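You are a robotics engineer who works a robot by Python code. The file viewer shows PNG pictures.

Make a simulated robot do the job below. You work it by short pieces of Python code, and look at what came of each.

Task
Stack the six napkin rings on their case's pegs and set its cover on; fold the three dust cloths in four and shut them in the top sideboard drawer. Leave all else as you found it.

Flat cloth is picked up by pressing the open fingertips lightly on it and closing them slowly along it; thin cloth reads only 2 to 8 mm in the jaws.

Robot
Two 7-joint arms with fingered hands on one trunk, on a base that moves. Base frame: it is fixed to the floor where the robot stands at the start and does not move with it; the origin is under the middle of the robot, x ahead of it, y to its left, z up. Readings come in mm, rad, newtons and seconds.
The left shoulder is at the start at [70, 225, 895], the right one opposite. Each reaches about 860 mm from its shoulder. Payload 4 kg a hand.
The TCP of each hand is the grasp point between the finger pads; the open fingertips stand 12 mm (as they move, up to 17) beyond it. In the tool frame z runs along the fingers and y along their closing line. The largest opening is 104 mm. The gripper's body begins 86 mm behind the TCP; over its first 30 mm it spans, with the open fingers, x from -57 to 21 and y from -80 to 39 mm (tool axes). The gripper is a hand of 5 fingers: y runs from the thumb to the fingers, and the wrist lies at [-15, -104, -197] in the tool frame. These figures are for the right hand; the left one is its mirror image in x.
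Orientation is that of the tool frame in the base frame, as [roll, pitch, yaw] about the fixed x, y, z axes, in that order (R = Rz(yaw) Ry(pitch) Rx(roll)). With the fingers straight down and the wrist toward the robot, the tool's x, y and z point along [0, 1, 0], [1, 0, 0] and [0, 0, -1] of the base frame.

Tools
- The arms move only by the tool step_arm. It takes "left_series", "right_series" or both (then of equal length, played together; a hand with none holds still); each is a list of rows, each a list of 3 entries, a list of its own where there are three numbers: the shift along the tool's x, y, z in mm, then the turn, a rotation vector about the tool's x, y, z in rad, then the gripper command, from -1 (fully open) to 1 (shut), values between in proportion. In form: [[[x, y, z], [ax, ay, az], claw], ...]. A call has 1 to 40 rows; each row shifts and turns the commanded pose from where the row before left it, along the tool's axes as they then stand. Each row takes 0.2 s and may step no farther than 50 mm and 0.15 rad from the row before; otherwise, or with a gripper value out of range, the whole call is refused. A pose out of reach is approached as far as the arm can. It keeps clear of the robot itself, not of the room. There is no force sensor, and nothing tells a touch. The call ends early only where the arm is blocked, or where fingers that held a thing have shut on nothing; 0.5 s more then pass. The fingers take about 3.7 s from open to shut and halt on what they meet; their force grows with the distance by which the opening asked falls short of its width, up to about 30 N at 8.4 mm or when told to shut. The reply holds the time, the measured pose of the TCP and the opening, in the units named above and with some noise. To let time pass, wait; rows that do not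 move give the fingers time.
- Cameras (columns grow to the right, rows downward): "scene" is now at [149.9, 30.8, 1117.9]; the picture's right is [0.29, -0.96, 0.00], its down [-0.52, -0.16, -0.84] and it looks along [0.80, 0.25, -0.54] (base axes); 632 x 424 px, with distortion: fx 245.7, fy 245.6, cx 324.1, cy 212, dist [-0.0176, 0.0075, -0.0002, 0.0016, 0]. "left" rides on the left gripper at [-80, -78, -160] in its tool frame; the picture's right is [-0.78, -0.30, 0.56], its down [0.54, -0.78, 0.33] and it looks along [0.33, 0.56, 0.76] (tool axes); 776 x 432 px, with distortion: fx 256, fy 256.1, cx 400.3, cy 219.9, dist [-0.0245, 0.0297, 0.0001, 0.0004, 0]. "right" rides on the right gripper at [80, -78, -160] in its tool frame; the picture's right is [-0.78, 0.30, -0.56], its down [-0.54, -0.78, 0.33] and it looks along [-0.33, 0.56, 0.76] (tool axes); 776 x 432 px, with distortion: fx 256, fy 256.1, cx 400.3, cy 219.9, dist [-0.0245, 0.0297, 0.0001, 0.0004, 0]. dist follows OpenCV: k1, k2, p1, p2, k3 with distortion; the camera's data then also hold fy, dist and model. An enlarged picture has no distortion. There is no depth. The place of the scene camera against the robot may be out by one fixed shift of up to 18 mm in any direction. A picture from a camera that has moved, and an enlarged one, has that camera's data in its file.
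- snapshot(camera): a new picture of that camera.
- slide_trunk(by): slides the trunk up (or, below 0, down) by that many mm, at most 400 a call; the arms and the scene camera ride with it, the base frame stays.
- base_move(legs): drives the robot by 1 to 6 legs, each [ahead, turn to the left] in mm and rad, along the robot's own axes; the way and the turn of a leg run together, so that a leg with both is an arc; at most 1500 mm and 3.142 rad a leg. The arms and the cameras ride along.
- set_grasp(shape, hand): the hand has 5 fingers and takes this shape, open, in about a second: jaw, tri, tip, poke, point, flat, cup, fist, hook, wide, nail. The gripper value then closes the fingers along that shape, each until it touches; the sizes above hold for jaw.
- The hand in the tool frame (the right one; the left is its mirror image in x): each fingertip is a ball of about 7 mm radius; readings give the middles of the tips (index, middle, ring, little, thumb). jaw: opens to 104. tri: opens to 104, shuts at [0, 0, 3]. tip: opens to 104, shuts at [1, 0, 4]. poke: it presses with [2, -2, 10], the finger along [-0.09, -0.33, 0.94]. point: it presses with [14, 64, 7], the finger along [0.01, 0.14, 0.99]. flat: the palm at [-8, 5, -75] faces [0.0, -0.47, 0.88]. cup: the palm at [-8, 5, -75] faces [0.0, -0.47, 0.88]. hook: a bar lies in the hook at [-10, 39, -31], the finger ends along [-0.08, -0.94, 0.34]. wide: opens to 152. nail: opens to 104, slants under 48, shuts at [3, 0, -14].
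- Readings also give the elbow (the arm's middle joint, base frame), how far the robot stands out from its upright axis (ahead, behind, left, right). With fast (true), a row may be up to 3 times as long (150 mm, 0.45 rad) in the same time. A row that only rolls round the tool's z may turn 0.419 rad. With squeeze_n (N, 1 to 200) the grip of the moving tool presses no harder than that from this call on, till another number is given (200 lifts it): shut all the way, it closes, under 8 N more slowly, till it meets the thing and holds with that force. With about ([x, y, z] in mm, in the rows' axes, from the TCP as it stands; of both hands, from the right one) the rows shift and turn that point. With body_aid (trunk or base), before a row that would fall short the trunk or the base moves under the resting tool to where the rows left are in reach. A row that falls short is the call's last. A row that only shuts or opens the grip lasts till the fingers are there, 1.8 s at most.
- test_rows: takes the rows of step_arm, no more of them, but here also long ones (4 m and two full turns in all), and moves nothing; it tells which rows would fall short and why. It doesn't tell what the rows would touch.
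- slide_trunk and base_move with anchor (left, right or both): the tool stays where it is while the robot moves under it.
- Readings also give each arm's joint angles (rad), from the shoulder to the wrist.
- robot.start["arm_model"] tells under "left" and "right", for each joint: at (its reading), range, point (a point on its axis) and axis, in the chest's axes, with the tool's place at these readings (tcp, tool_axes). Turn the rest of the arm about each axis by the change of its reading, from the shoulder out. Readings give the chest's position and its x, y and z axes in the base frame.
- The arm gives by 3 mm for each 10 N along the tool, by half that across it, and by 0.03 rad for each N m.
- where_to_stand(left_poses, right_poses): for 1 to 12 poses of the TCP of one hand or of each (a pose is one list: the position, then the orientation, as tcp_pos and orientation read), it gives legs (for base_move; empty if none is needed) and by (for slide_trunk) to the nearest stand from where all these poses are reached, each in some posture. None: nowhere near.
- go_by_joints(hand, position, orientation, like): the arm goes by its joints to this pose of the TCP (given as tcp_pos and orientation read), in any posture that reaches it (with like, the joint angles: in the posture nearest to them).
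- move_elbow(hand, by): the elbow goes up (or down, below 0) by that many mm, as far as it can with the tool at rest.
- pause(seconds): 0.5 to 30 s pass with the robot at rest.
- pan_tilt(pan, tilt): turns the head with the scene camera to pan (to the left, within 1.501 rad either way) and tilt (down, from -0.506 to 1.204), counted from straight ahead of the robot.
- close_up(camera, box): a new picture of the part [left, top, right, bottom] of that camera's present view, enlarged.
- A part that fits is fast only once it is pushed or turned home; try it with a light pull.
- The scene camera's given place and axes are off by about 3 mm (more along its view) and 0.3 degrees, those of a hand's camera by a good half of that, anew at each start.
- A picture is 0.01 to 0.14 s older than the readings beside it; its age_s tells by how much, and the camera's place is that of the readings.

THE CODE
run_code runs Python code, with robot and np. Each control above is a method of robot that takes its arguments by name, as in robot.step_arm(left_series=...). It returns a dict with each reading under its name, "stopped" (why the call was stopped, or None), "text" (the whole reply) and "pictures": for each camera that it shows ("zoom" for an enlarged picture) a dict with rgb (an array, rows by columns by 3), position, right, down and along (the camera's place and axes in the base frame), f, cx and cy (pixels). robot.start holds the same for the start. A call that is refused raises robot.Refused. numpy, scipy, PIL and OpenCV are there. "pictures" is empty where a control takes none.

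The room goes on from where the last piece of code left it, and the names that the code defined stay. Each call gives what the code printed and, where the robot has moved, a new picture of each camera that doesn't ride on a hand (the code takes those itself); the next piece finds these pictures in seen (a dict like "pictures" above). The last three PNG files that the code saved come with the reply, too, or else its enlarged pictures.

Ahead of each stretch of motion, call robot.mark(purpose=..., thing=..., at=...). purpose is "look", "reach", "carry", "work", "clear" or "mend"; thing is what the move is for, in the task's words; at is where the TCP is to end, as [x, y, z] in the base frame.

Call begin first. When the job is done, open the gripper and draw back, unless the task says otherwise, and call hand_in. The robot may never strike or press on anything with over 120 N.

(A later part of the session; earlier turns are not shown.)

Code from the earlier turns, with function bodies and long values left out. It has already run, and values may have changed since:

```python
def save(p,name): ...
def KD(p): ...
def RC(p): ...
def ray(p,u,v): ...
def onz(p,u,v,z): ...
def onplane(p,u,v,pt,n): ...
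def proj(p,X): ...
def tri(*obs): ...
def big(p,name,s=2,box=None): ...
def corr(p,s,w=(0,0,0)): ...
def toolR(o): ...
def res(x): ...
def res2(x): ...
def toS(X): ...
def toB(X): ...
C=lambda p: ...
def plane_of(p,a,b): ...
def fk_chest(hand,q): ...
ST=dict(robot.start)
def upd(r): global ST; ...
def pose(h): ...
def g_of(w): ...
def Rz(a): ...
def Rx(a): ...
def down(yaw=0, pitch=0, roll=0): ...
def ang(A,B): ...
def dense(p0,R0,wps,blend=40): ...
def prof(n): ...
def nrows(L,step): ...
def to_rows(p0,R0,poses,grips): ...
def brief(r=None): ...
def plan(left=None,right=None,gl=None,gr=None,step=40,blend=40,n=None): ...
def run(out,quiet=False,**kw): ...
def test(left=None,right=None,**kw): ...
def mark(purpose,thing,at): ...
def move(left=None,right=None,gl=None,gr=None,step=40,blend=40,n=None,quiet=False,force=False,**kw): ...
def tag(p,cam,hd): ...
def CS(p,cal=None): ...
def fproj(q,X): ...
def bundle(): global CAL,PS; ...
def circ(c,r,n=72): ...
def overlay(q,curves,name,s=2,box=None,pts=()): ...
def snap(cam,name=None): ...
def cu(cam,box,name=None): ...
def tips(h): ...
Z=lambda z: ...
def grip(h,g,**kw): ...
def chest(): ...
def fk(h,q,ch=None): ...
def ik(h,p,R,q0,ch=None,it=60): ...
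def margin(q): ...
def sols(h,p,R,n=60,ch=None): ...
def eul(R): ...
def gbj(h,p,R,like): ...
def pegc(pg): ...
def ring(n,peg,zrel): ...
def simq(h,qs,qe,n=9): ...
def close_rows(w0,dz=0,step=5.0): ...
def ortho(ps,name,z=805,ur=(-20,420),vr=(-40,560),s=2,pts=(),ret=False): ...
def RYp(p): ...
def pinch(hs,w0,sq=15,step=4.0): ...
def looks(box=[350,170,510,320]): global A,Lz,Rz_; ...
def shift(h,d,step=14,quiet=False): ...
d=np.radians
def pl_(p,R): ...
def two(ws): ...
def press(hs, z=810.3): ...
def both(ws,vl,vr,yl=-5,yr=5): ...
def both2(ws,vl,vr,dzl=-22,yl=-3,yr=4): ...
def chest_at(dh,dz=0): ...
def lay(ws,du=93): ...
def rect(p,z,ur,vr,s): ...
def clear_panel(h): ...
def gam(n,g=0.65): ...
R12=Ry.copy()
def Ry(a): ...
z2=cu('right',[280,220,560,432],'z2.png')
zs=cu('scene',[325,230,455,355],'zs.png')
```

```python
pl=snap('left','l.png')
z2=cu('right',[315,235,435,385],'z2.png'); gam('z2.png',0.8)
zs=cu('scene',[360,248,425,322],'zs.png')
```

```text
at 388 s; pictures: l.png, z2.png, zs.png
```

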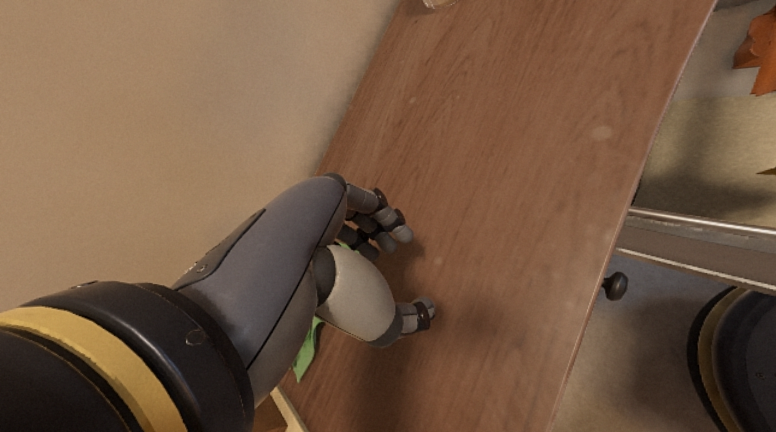

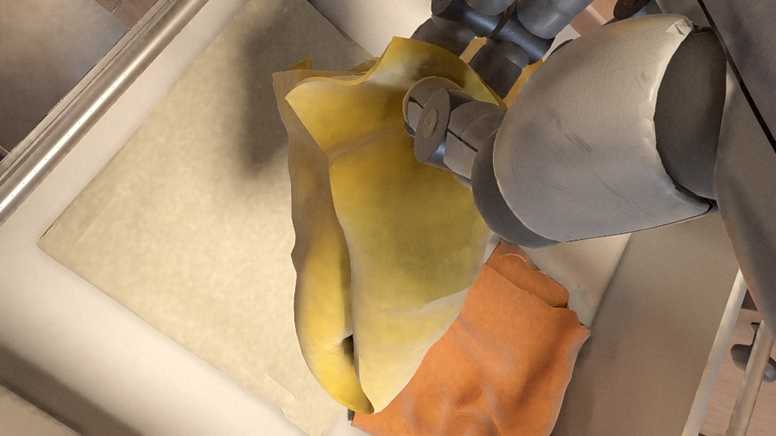

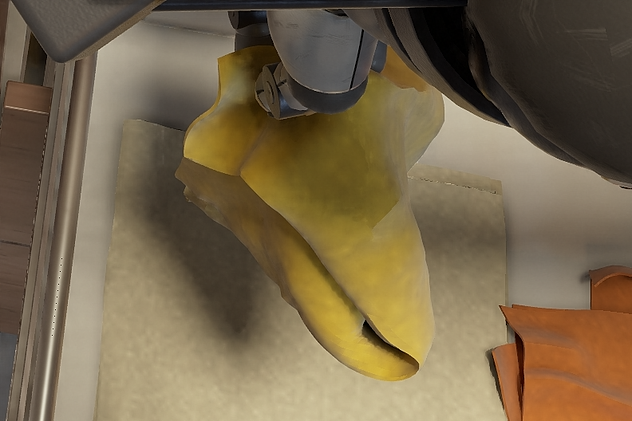

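```python
print('lower end',tri((CS(z2),273,73),(CS(zs),176,174)))
print('bend',tri((CS(z2),373,412),(CS(zs),419,368)))
print('upper near corner',tri((CS(z2),286,97),(CS(zs),184,155)))
print('slit',tri((CS(z2),352,338),(CS(zs),364,320)))
print('top',tri((CS(z2),393,37),(CS(zs),219,56)))
zl=cu('left',[700,110,776,230],'zl.png'); gam('zl.png')
```

```text
lower end (array([-108.892,  156.259,  768.81 ]), [0.2, 0.2])
bend (array([-181.523,   79.091,  820.536]), [0.4, 0.4])
upper near corner (array([-131.807,  163.09 ,  844.422]), [0.4, 0.4])
slit (array([-168.742,   96.542,  819.205]), [0.3, 0.3])
top (array([-115.578,  160.261,  888.702]), [0.4, 0.4])
at 388 s; pictures: zl.png
```

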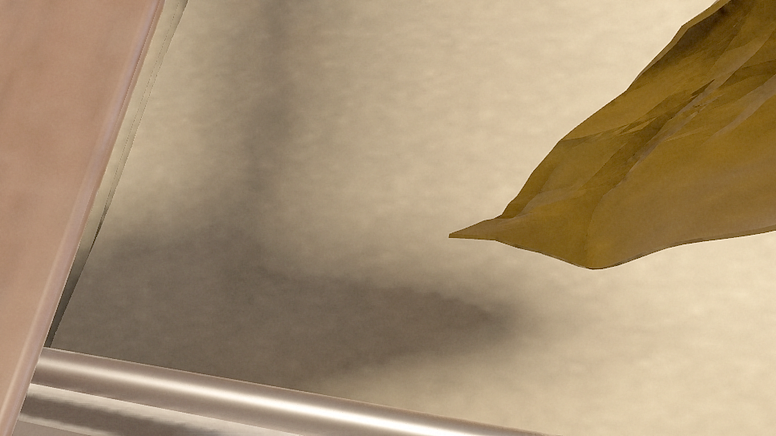

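```python
print('corner',tri((CS(z2),310,55),(CS(zl),448,235)))
print('corner2',tri((CS(z2),273,73),(CS(zl),592,268)))
z4=cu('right',[325,240,385,275],'z4.png'); gam('z4.png',0.7)
z5=cu('right',[370,235,450,290],'z5.png'); gam('z5.png',0.6)
z6=cu('scene',[385,245,420,285],'z6.png'); gam('z6.png',0.8)
```

```text
corner (array([-73.092, 135.19 , 701.803]), [0.0, 0.0])
corner2 (array([-92.889, 144.95 , 709.818]), [0.5, 0.5])
at 388 s; pictures: z4.png, z5.png, z6.png
```

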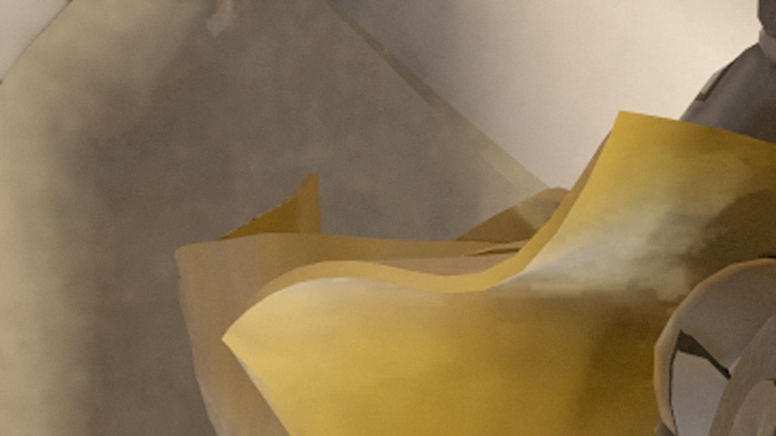

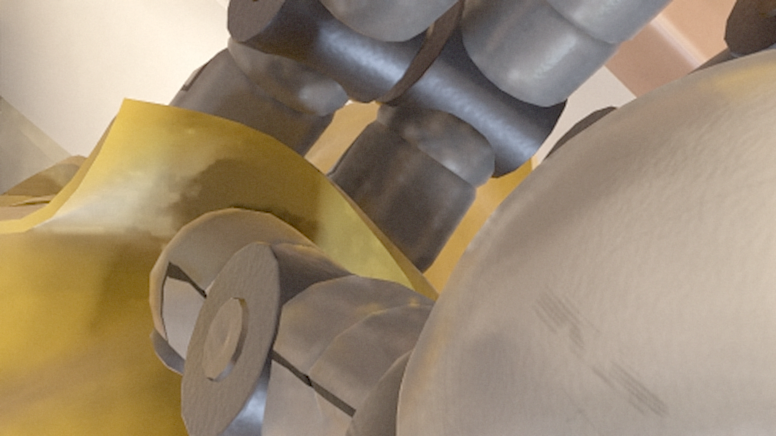

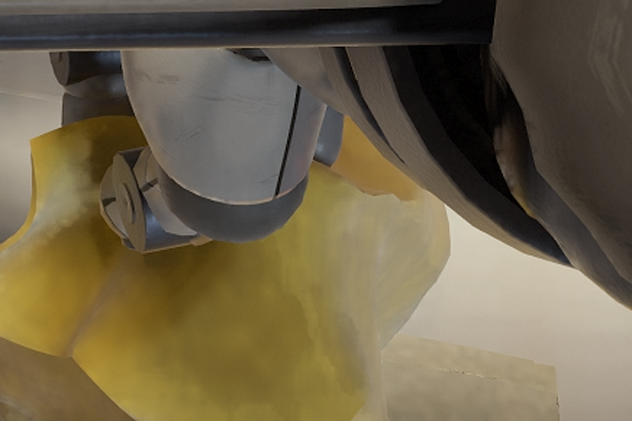

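```python
def tiltL(t,yaw=0,pitch=0):  # fingers lean toward +v by t degrees
    return Rx(d(t))@down(d(yaw),d(pitch))
print(tiltL(55)[:,2])
Rp=[([-95,90,1010],tiltL(18,10,-6)),([-20,-10,1085],tiltL(42,6,0)),([85,-90,1090],tiltL(58,3,0))]
test(right=Rp,step=35)
Rp2=[([85,-50,1040],tiltL(52,3)),([88,50,940],tiltL(36,3)),([90,135,855],tiltL(14,3)),([90,178,818],tiltL(0,3,0.8))]
test(right=Rp+Rp2,step=45)
```

```text
[ 0.     0.819 -0.574]
14 every row is in reach
right fingertips at the last pose, as now bent (base frame): [[723.0, 179.0, 1094.0], [729.0, 171.0, 1079.0], [733.0, 160.0, 1066.0], [745.0, 146.0, 1060.0], [714.0, 166.0, 1090.0]]
21 every row is in reach
right fingertips at the last pose, as now bent (base frame): [[572.0, 402.0, 814.0], [583.0, 387.0, 815.0], [590.0, 371.0, 818.0], [599.0, 361.0, 830.0], [563.0, 388.0, 817.0]]
at 388 s; pictures: scene
```

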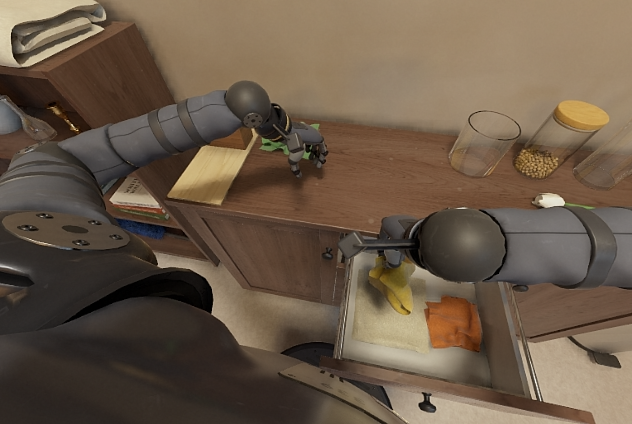

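```python
mark('mend','yellow dust cloth',[90,178,818])
move(right=Rp,step=35)
pr=snap('right','r.png'); pl=snap('left','l.png')
zs=cu('scene',[370,60,560,240],'zs.png')
```

```text
left [100.5 328.3 875.3] z [-0.007  0.006 -1.   ] y [ 0.763 -0.646 -0.009] w 43.3 q [0.597, 1.19, -0.635, 2.138, 1.049, -1.147, 0.429] elb [-125.  671. 1028.]
right [  85.1  -91.3 1089.5] z [-0.     0.849 -0.528] y [0.998 0.03  0.047] w 8.7 q [1.384, 0.857, -1.131, 1.44, 2.176, -0.935, 0.356] elb [-316. -311. 1095.]
t 391.4 base [-446.4  226.1] -0.331 chest z 1129.4 stopped None
["right joints allow a turn about the tool's z of: [2.094, -1.571]"]
at 393 s; pictures: scene, r.png, l.png, zs.png
```

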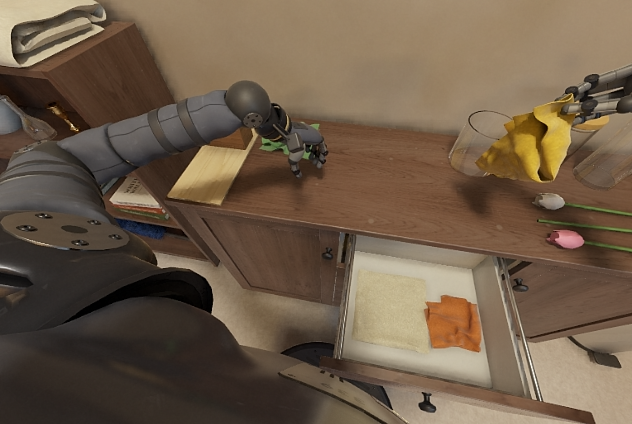

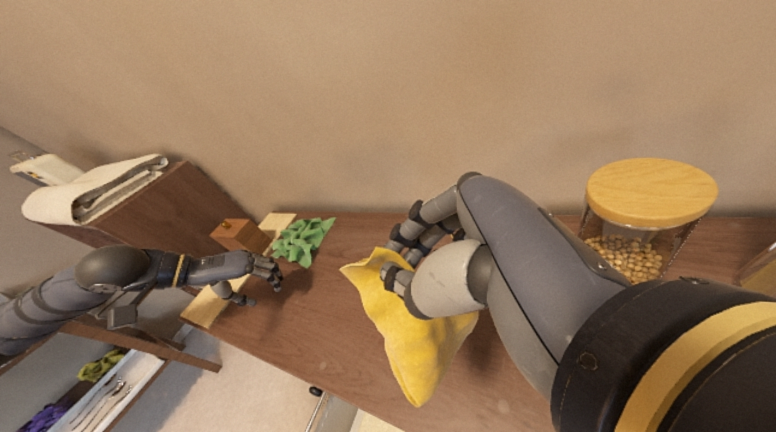

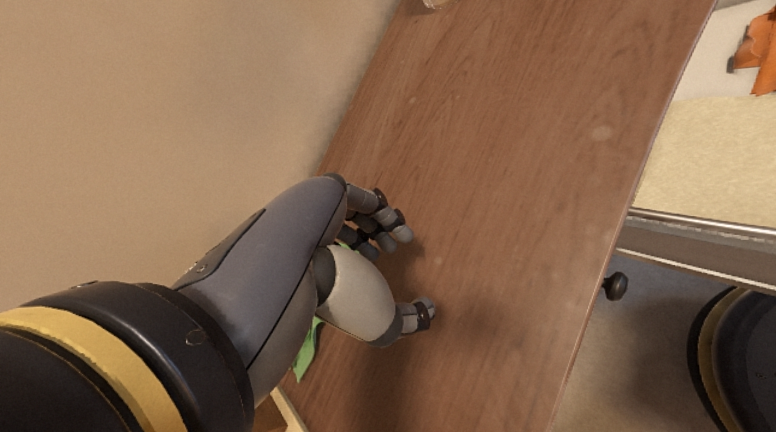

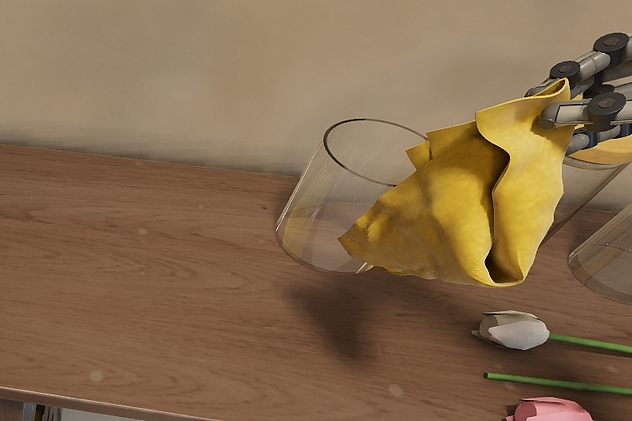

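```python
zs=cu('scene',[465,85,605,190],'zs.png')
z2=cu('right',[320,230,500,415],'z2.png')
```

```text
at 393 s; pictures: zs.png, z2.png
```

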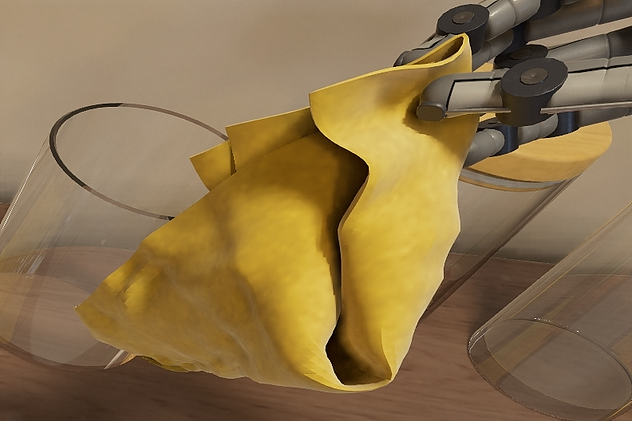

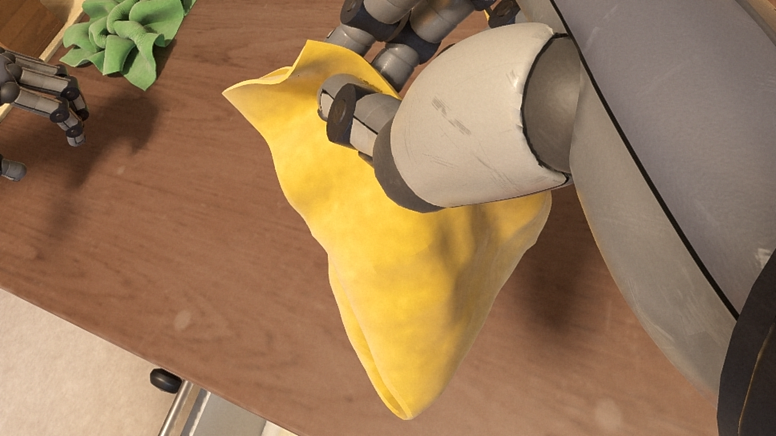

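```python
mark('mend','yellow dust cloth',[105,20,960])
move(left=[([100,250,935],tiltL(-25,-20)),([100,150,990],tiltL(-48,0))],gl=g_of(55),step=35)
pl=snap('left','l.png')
zs=cu('scene',[465,85,605,190],'zs.png')
zl=cu('left',[330,130,560,340],'zl.png')
```

```text
left [100.3 150.1 990.6] z [ 0.008 -0.743 -0.669] y [1.    0.007 0.004] w 53.6 q [0.651, 0.695, -0.511, 2.222, 0.665, -1.314, 1.548] elb [-79. 551. 934.]
right [  85.   -91.6 1089.3] z [ 0.001  0.849 -0.529] y [0.999 0.027 0.045] w 8.7 q [1.384, 0.857, -1.133, 1.442, 2.173, -0.934, 0.36] elb [-316. -310. 1095.]
t 395.9 base [-446.4  226.1] -0.331 chest z 1129.5 stopped None
["left joints allow a turn about the tool's z of: [0.873, -1.571]"]
at 396 s; pictures: scene, l.png, zs.png, zl.png
```

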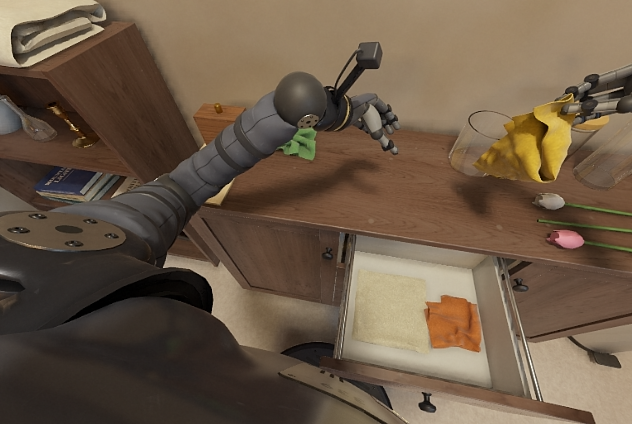

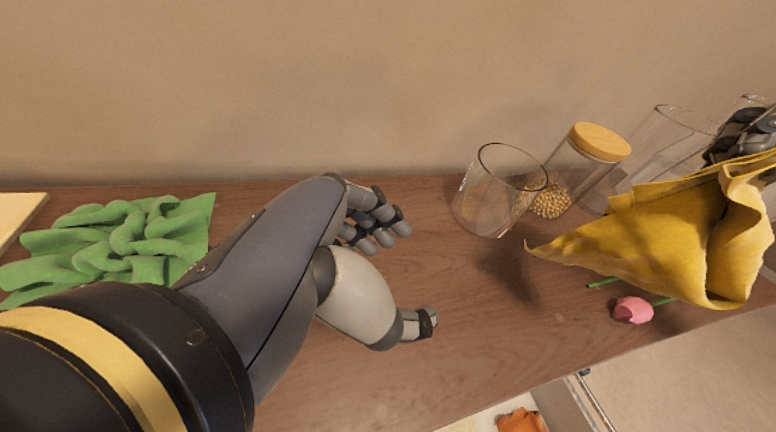

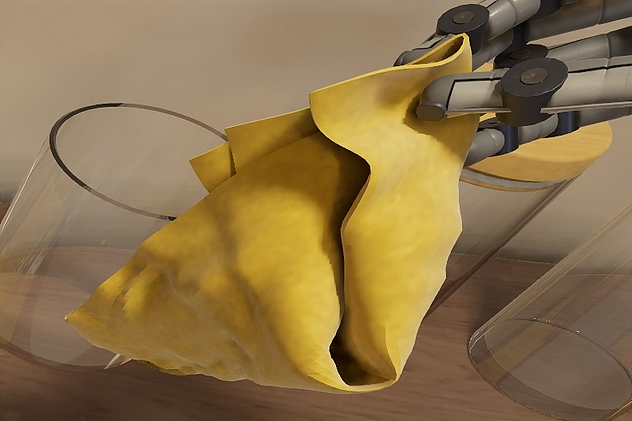

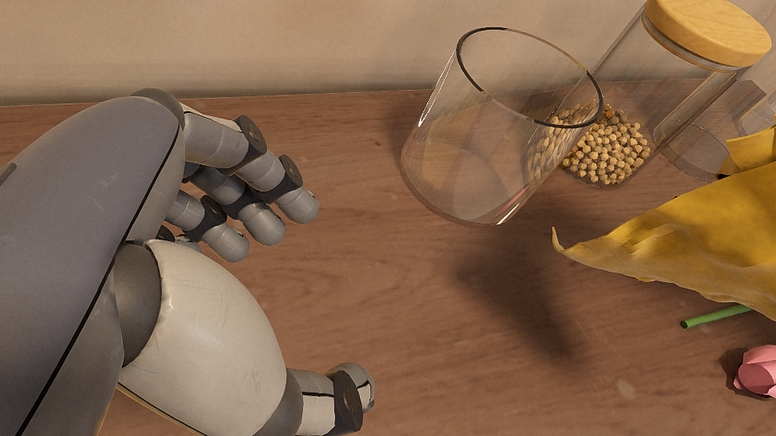

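```python
zl=cu('left',[505,120,776,320],'zl.png'); gam('zl.png',0.8)
zl2=cu('left',[515,215,635,295],'zl2.png'); gam('zl2.png',0.8)
zs2=cu('scene',[470,135,530,185],'zs2.png')
```

```text
at 396 s; pictures: zl.png, zl2.png, zs2.png
```

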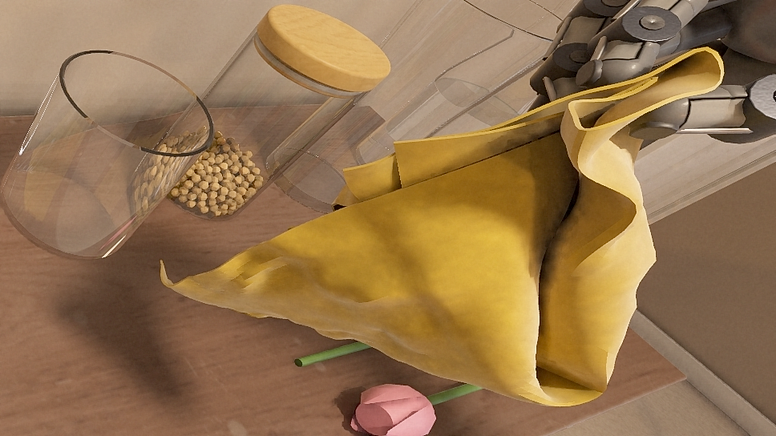

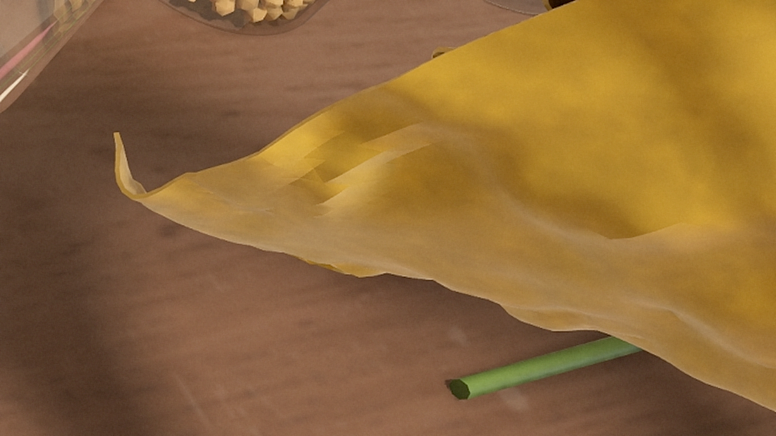

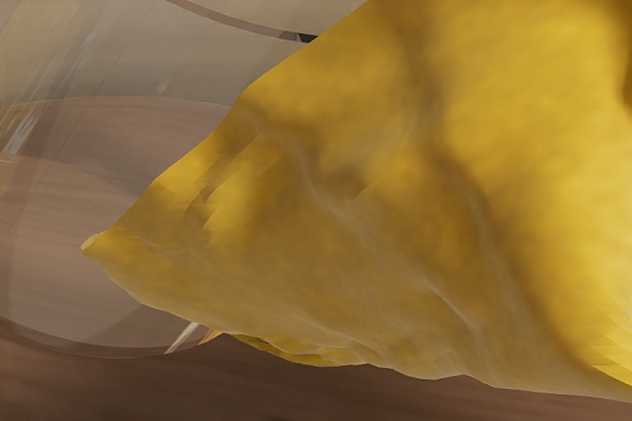

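```python
print('tip',tri((CS(zl2),117,133),(CS(zs2),84,247)))
print('knee',tri((CS(zl2),140,200),(CS(zs2),86,252)))
print('jag',tri((CS(zl2),322,180),(CS(zs2),203,198)))
print('low bump',tri((CS(zl2),362,276),(CS(zs2),320,366)))
print('crease near',tri((CS(zl),560,403),(CS(zs),365,390)))
print('upper near corner',tri((CS(zl),568,103),(CS(zs),311,93)))
print('far corner a',tri((CS(zl),395,142),(CS(zs),226,127)))
print('far corner b',tri((CS(zl),344,169),(CS(zs),190,158)))
print('loop top',tri((CS(zl),715,50),(CS(zs),466,36)))
print('side',tri((CS(zl),643,215),(CS(zs),366,168)))
```

```text
tip (array([144.247, -44.532, 916.663]), [4.3, 4.3])
knee (array([124.648, -33.188, 926.828]), [0.1, 0.1])
jag (array([105.96 , -39.745, 962.674]), [0.4, 0.4])
low bump (array([ 99.857, -88.925, 919.116]), [1.0, 1.0])
crease near (array([ 15.093, -98.143, 999.157]), [1.4, 1.4])
upper near corner (array([  87.16 ,  -43.476, 1087.651]), [2.5, 2.5])
far corner a (array([ 109.33 ,  -35.695, 1054.243]), [0.6, 0.6])
far corner b (array([ 112.357,  -31.783, 1036.532]), [0.4, 0.4])
loop top (array([  85.979,  -79.121, 1111.437]), [0.4, 0.4])
side (array([  54.406,  -59.802, 1074.392]), [0.9, 0.9])
at 396 s; pictures: none, as the robot has not moved
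```

```python
RA=Rz(d(-50))@tiltL(-28)
pA=np.array([113,-41,943.])
pre=pA-RA[:,2]*40+RA[:,0]*35
print(RA.round(2),pre)
Lp=[([135,70,985],Rz(d(-30))@tiltL(-36)),(pre,RA)]
test(left=Lp+[(pA,RA)],step=30)
move(left=Lp,gl=g_of(50),step=35)
pl=snap('left','l.png')
zl=cu('left',[340,150,620,360],'zl.png'); gam('zl.png',0.8)
zs=cu('scene',[420,75,590,200],'zs.png')
```

```text
[[ 0.68  0.64 -0.36]
 [ 0.57 -0.77 -0.3 ]
 [-0.47  0.   -0.88]] [151.059  -9.065 961.886]
14 every row is in reach
left fingertips at the last pose, as now bent (base frame): [[742.0, 208.0, 943.0], [746.0, 223.0, 935.0], [751.0, 238.0, 929.0], [758.0, 256.0, 934.0], [677.0, 232.0, 941.0]]
left [151.   -8.  962.6] z [-0.36  -0.303 -0.882] y [ 0.641 -0.767  0.001] w 49.8 q [1.161, 0.243, -0.801, 1.234, 1.223, -1.262, 0.33] elb [   0.  377. 1014.]
right [  85.   -91.6 1089.2] z [ 0.001  0.849 -0.529] y [0.999 0.027 0.045] w 8.7 q [1.384, 0.857, -1.133, 1.442, 2.173, -0.934, 0.36] elb [-316. -310. 1095.]
t 399.2 base [-446.4  226.1] -0.331 chest z 1129.5 stopped None
["left joints allow a turn about the tool's z of: [1.047, -1.745]"]
at 399 s; pictures: scene, l.png, zl.png, zs.png
```

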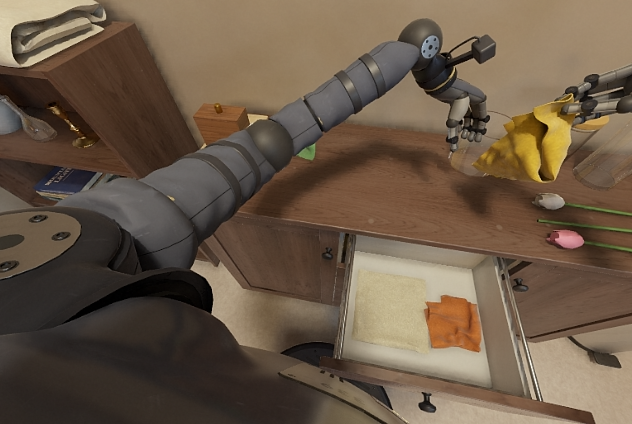

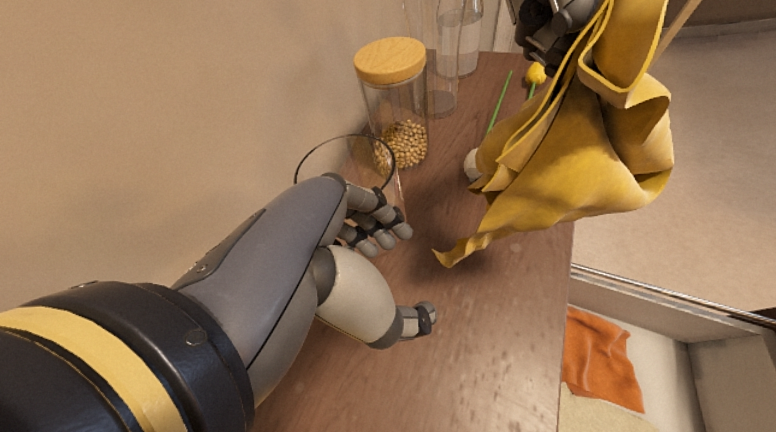

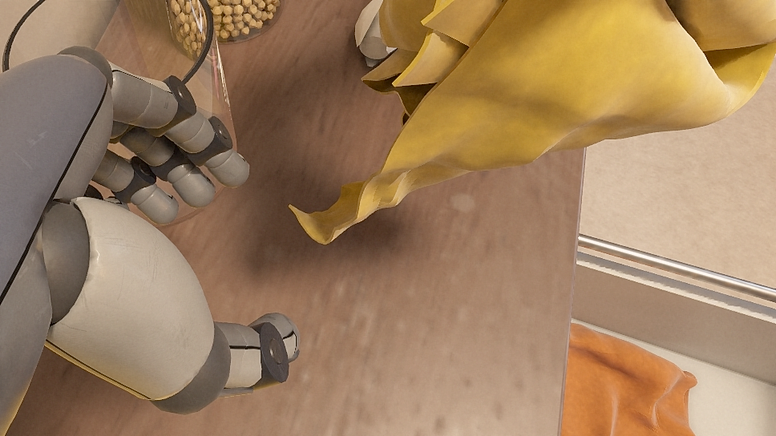

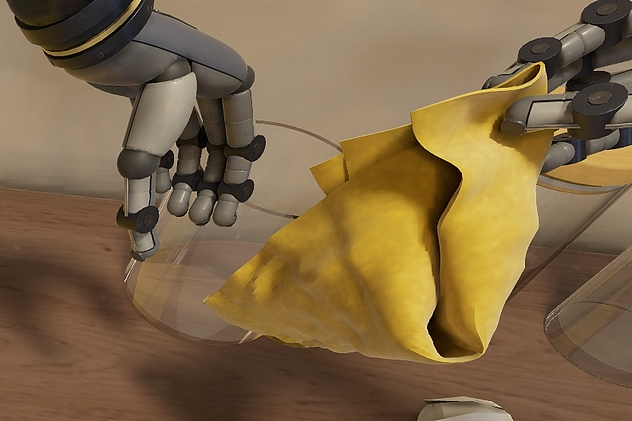

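```python
zl=cu('left',[420,130,580,280],'zl.png'); gam('zl.png',0.7)
zl2=cu('left',[440,0,700,230],'zl2.png'); gam('zl2.png',0.7)
zs2=cu('scene',[465,140,515,185],'zs2.png')
```

```text
at 399 s; pictures: zl.png, zl2.png, zs2.png
```

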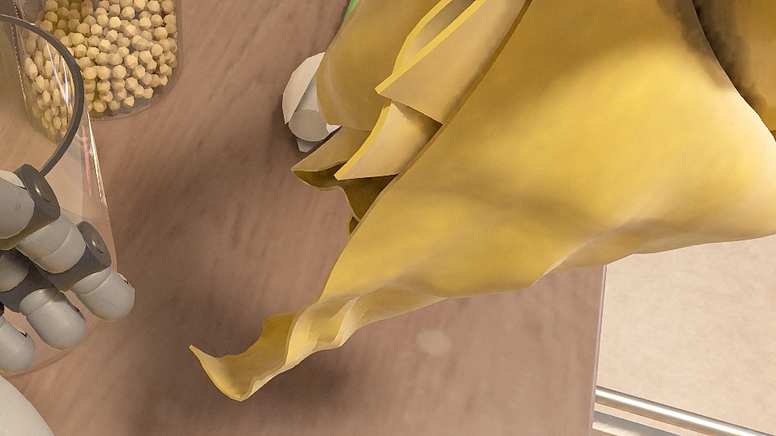

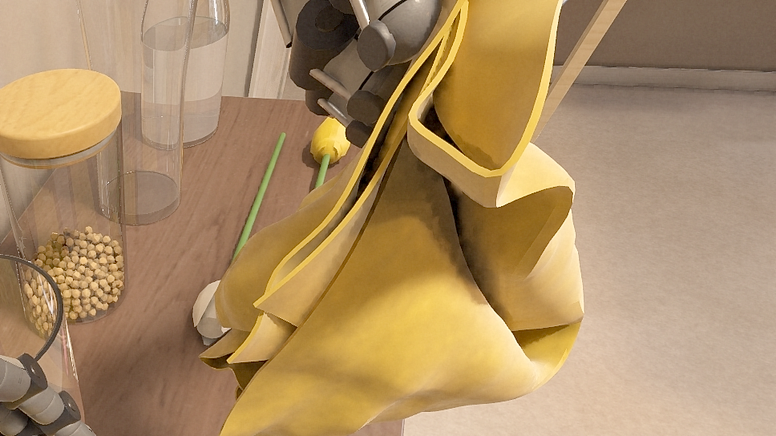

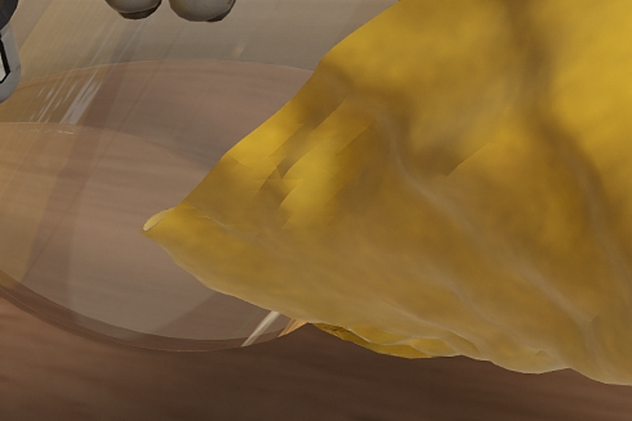

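```python
print('tip',tri((CS(zl),191,347),(CS(zs2),148,224)))
print('knee',tri((CS(zl),240,400),(CS(zs2),146,233)))
print('edge1',tri((CS(zl),295,314),(CS(zs2),225,152)))
print('edge2',tri((CS(zl),321,297),(CS(zs2),318,62)))
print('edge3',tri((CS(zl),264,321),(CS(zs2),236,293)))
print('jag',tri((CS(zl),330,325),(CS(zs2),285,195)))
print(tips('left'))
overlay(CS(zl),[],'o.png',s=1,pts=[pA,np.array([120,-38,940.])])
```

```text
tip (array([149.406, -48.874, 909.695]), [3.9, 3.9])
knee (array([126.455, -33.248, 925.226]), [0.4, 0.4])
edge1 (array([117.214, -39.193, 960.893]), [7.2, 7.2])
edge2 (array([110.83 , -35.927, 989.009]), [1.3, 1.3])
edge3 (array([128.971, -66.181, 909.509]), [4.2, 4.2])
jag (array([107.531, -46.584, 956.924]), [2.4, 2.4])
[[165.972 -37.184 962.075]
 [178.63  -28.701 954.788]
 [190.468 -18.035 947.881]
 [206.181  -7.106 953.241]
 [128.553  17.033 959.541]]
at 399 s; pictures: o.png
```

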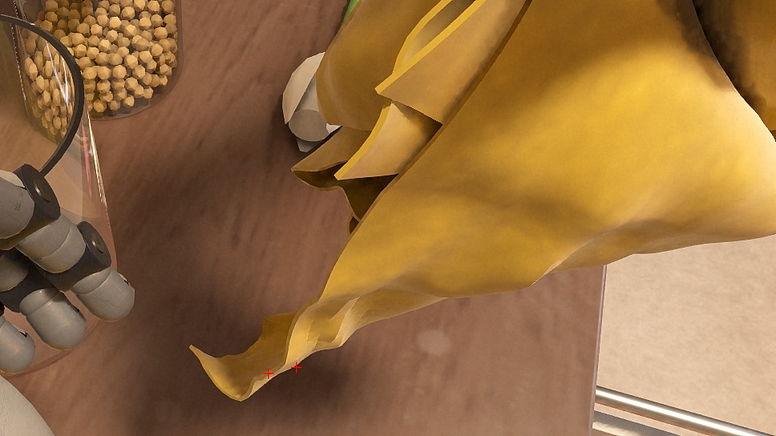

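```python
pA=np.array([119,-40,936.])
move(left=[(pA,RA)],gl=g_of(40),step=18)
zl=cu('left',[340,180,560,360],'zl.png'); gam('zl.png',0.8)
grip('left',1.0,squeeze_n=16)
print(ST['left_width'],ST['left_fingertips'])
zl2=cu('left',[340,180,560,360],'zl2.png'); gam('zl2.png',0.8)
zs=cu('scene',[420,75,590,200],'zs.png')
```

```text
left [118.3 -40.4 935.6] z [-0.361 -0.302 -0.882] y [ 0.642 -0.767  0.   ] w 38.8 q [1.119, 0.202, -0.869, 1.288, 1.162, -1.197, 0.421] elb [ -7. 365. 998.]
right [  85.   -91.8 1089.2] z [ 0.001  0.849 -0.529] y [0.999 0.027 0.045] w 8.7 q [1.384, 0.857, -1.133, 1.442, 2.173, -0.935, 0.36] elb [-316. -311. 1095.]
t 400.7 base [-446.4  226.1] -0.331 chest z 1129.2 stopped None
["left joints allow a turn about the tool's z of: [1.047, -1.745]"]
0.0 [[-4.1, 6.9, 4.7], [11.3, 3.4, 5.3], [27.7, 0.1, -0.3], [43.3, 1.9, -13.3], [0.9, -7.2, 4.6]]
at 404 s; pictures: scene, zl.png, zl2.png, zs.png
```

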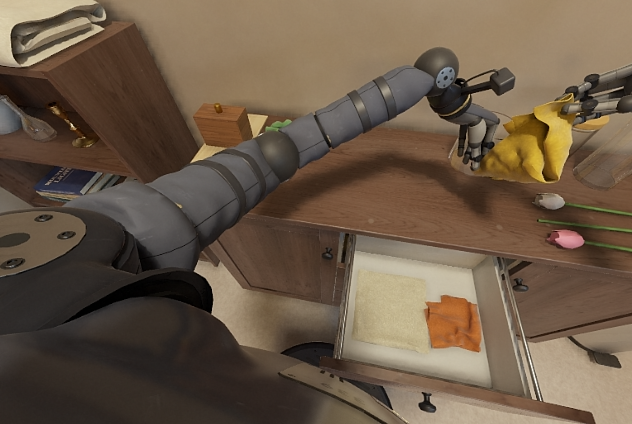

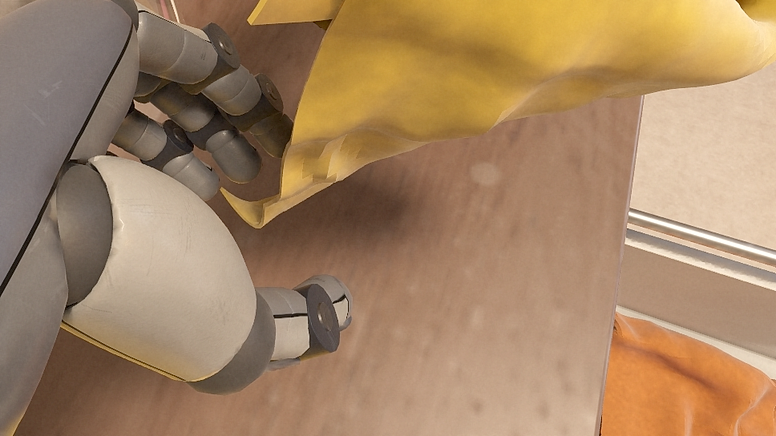

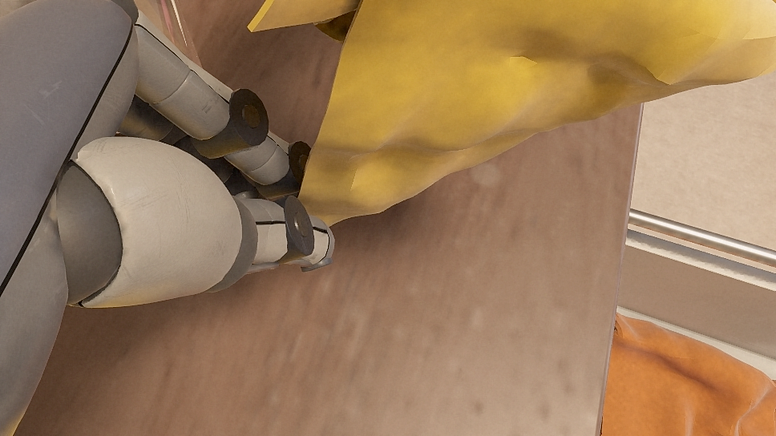

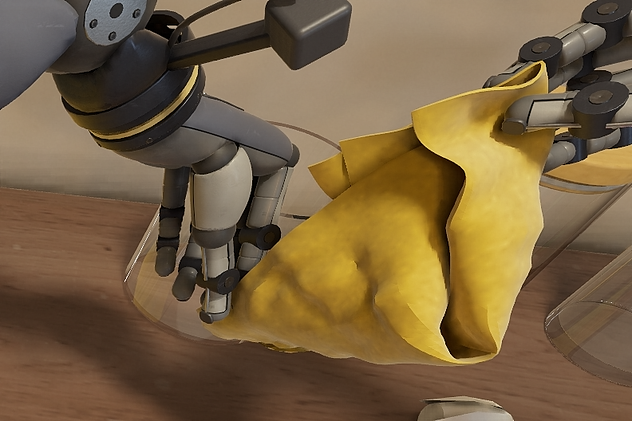

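```python
move(left=[([118,20,975],Rz(d(-38))@tiltL(-22)),([112,95,1050],Rz(d(-18))@tiltL(-10))],step=25)
print(ST['left_width'],ST['left_fingertips'])
pl=snap('left','l.png'); pr=snap('right','r.png')
zs=cu('scene',[380,50,610,210],'zs.png')
```

```text
left [ 112.2   95.3 1050.2] z [-0.051 -0.167 -0.985] y [ 0.951 -0.309  0.004] w 0.0 q [1.323, 0.422, -0.887, 1.813, 0.873, -1.777, 1.108] elb [  17.  430. 1066.]
right [  85.   -91.6 1089.2] z [ 0.001  0.849 -0.529] y [0.999 0.027 0.045] w 8.7 q [1.384, 0.857, -1.131, 1.442, 2.173, -0.934, 0.36] elb [-316. -310. 1095.]
t 406.5 base [-446.4  226.1] -0.331 chest z 1129.2 stopped None
["left joints allow a turn about the tool's z of: [2.618, -2.269]"]
0.0 [[-3.8, 2.9, 4.4], [10.9, 3.1, 5.1], [27.7, 0.1, -0.3], [43.3, 1.9, -13.3], [4.4, -3.7, 4.0]]
at 407 s; pictures: scene, l.png, r.png, zs.png
```

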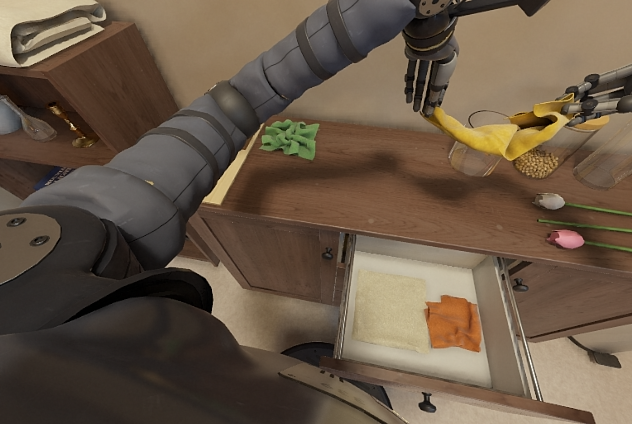

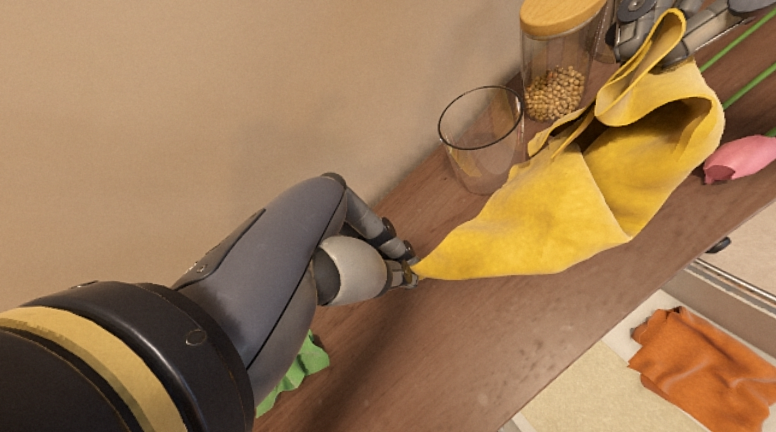

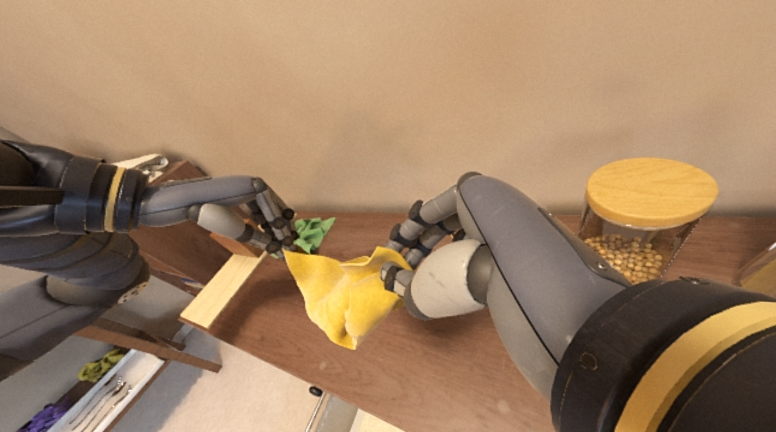

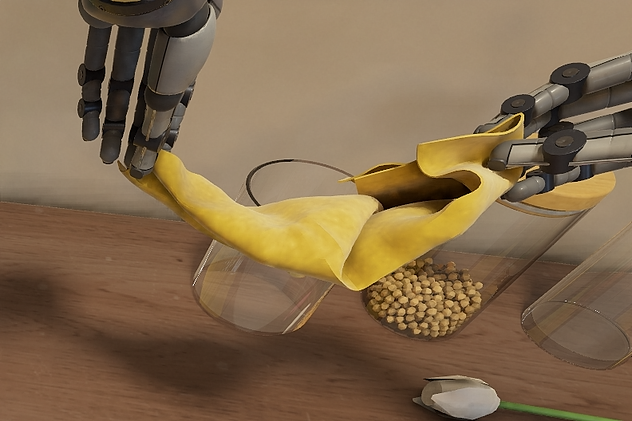

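```python
zl=cu('left',[390,0,740,300],'zl.png')
zr=cu('right',[260,220,430,360],'zr.png')
zl2=cu('left',[480,80,620,200],'zl2.png'); gam('zl2.png',0.8)
```

```text
at 407 s; pictures: zl.png, zr.png, zl2.png
```

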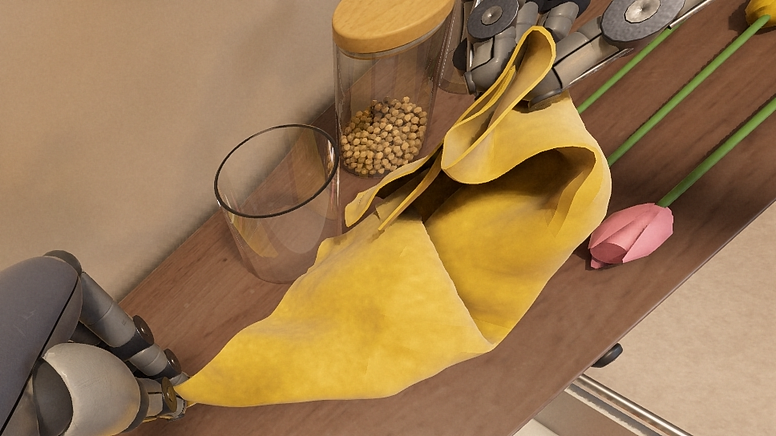

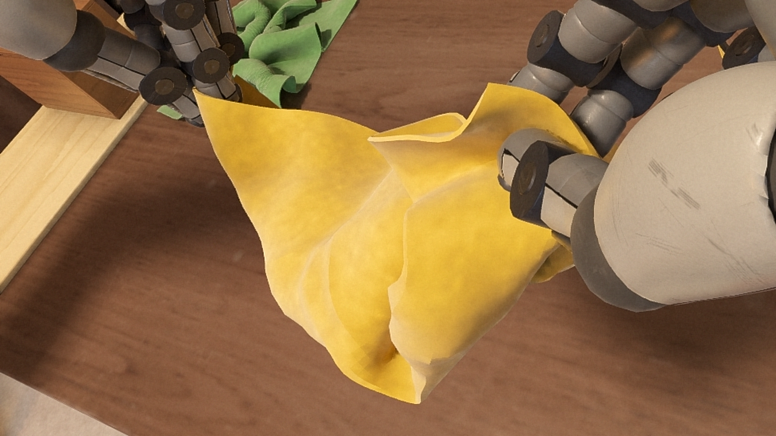

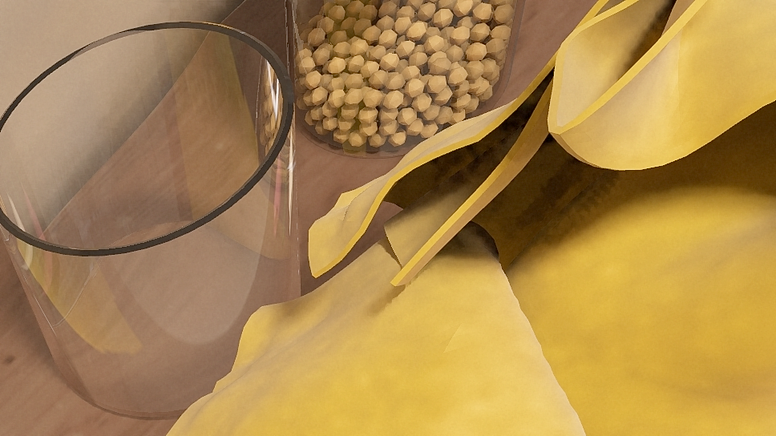

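```python
move(left=[([105,185,1075],down(d(-8),d(5)))],right=[([92,-55,1080],tiltL(30,3))],step=22)
print(ST['left_width'],ST['left_fingertips'])
pl=snap('left'); pr=snap('right')
zl=cu('left',[380,20,776,380],'zl.png')
zr=cu('right',[130,180,460,432],'zr.png')
zs=cu('scene',[340,40,600,220],'zs.png')
```

```text
left [ 104.7  184.4 1074.6] z [ 0.083 -0.009 -0.997] y [ 0.987 -0.141  0.083] w 0.0 q [1.663, 0.681, -1.244, 2.007, 1.054, -1.803, 1.353] elb [   8.  509. 1162.]
right [  92.9  -54.9 1080.1] z [-0.002  0.499 -0.867] y [0.999 0.044 0.023] w 8.4 q [1.649, 0.752, -1.347, 1.56, 1.735, -1.028, 0.604] elb [-283. -294. 1156.]
t 409.7 base [-446.4  226.1] -0.331 chest z 1131.1 stopped None
["left joints allow a turn about the tool's z of: [3.84, -2.094]", "right joints allow a turn about the tool's z of: [2.269, -1.745]"]
0.0 [[-3.8, 2.9, 4.4], [10.8, 4.3, 5.9], [27.7, 0.1, -0.3], [43.3, 1.9, -13.3], [4.4, -3.7, 4.0]]
at 411 s; pictures: scene, zl.png, zr.png, zs.png
```

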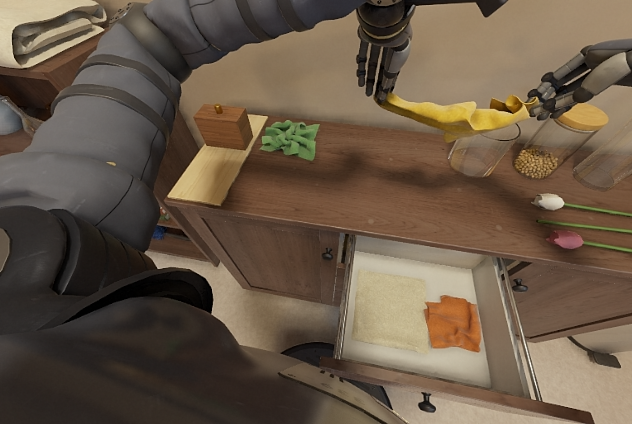

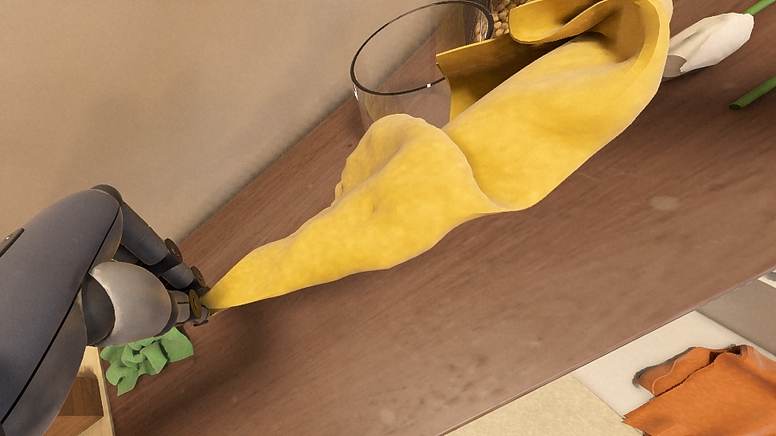

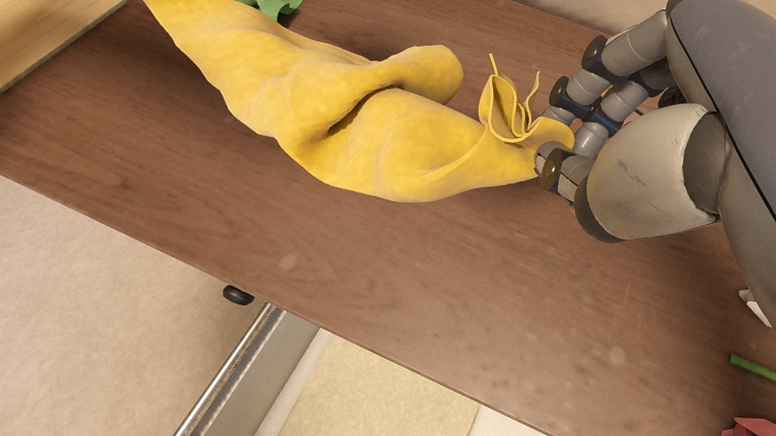

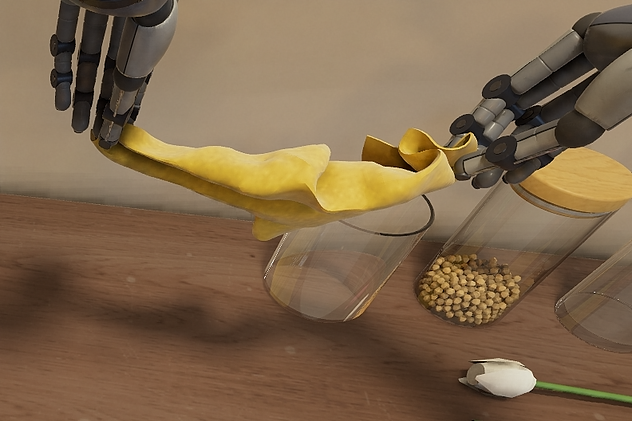

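```python
Lp=[([125,150,1150],down(d(-10),d(20))),([140,110,1215],down(d(-12),d(35)))]
Rp=[([105,-25,1035],tiltL(45,3)),([125,30,1005],tiltL(58,3))]
move(left=Lp,right=Rp,step=28)
move(right=[([125,30,1005],tiltL(58,3))],gr=g_of(40),n=3,quiet=True)
move(right=[([110,-70,1030],tiltL(58,3))],gr=g_of(50),step=30)
pl=snap('left','l.png'); pr=snap('right','r.png')
zs=cu('scene',[340,0,600,230],'zs.png')
```

```text
left [ 140.   110.2 1215.3] z [ 0.56  -0.121 -0.819] y [ 0.801 -0.171  0.573] w 0.0 q [1.859, 0.504, -1.293, 1.915, 0.681, -1.71, 1.309] elb [   8.  456. 1221.]
right [ 124.5   30.2 1005.2] z [ 0.002  0.849 -0.528] y [0.999 0.026 0.045] w 8.4 q [1.274, 0.644, -1.237, 1.506, 1.918, -0.653, 0.525] elb [-263. -271. 1056.]
t 412.9 base [-446.4  226.1] -0.331 chest z 1130.4 stopped None
["left joints allow a turn about the tool's z of: [3.84, -1.92]", "right joints allow a turn about the tool's z of: [2.269, -1.571]"]
left [ 140.3  110.3 1215.5] z [ 0.56  -0.121 -0.819] y [ 0.801 -0.171  0.573] w 0.0 q [1.861, 0.503, -1.292, 1.911, 0.682, -1.71, 1.307] elb [   8.  456. 1220.]
right [ 110.7  -70.5 1029.8] z [-0.003  0.849 -0.529] y [0.998 0.032 0.045] w 50.2 q [1.262, 0.761, -1.105, 1.381, 2.112, -0.878, 0.288] elb [-295. -294. 1062.]
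t 417.2 base [-446.4  226.1] -0.331 chest z 1129.3 stopped None
["right joints allow a turn about the tool's z of: [2.094, -1.396]"]
at 420 s; pictures: scene, l.png, r.png, zs.png
```

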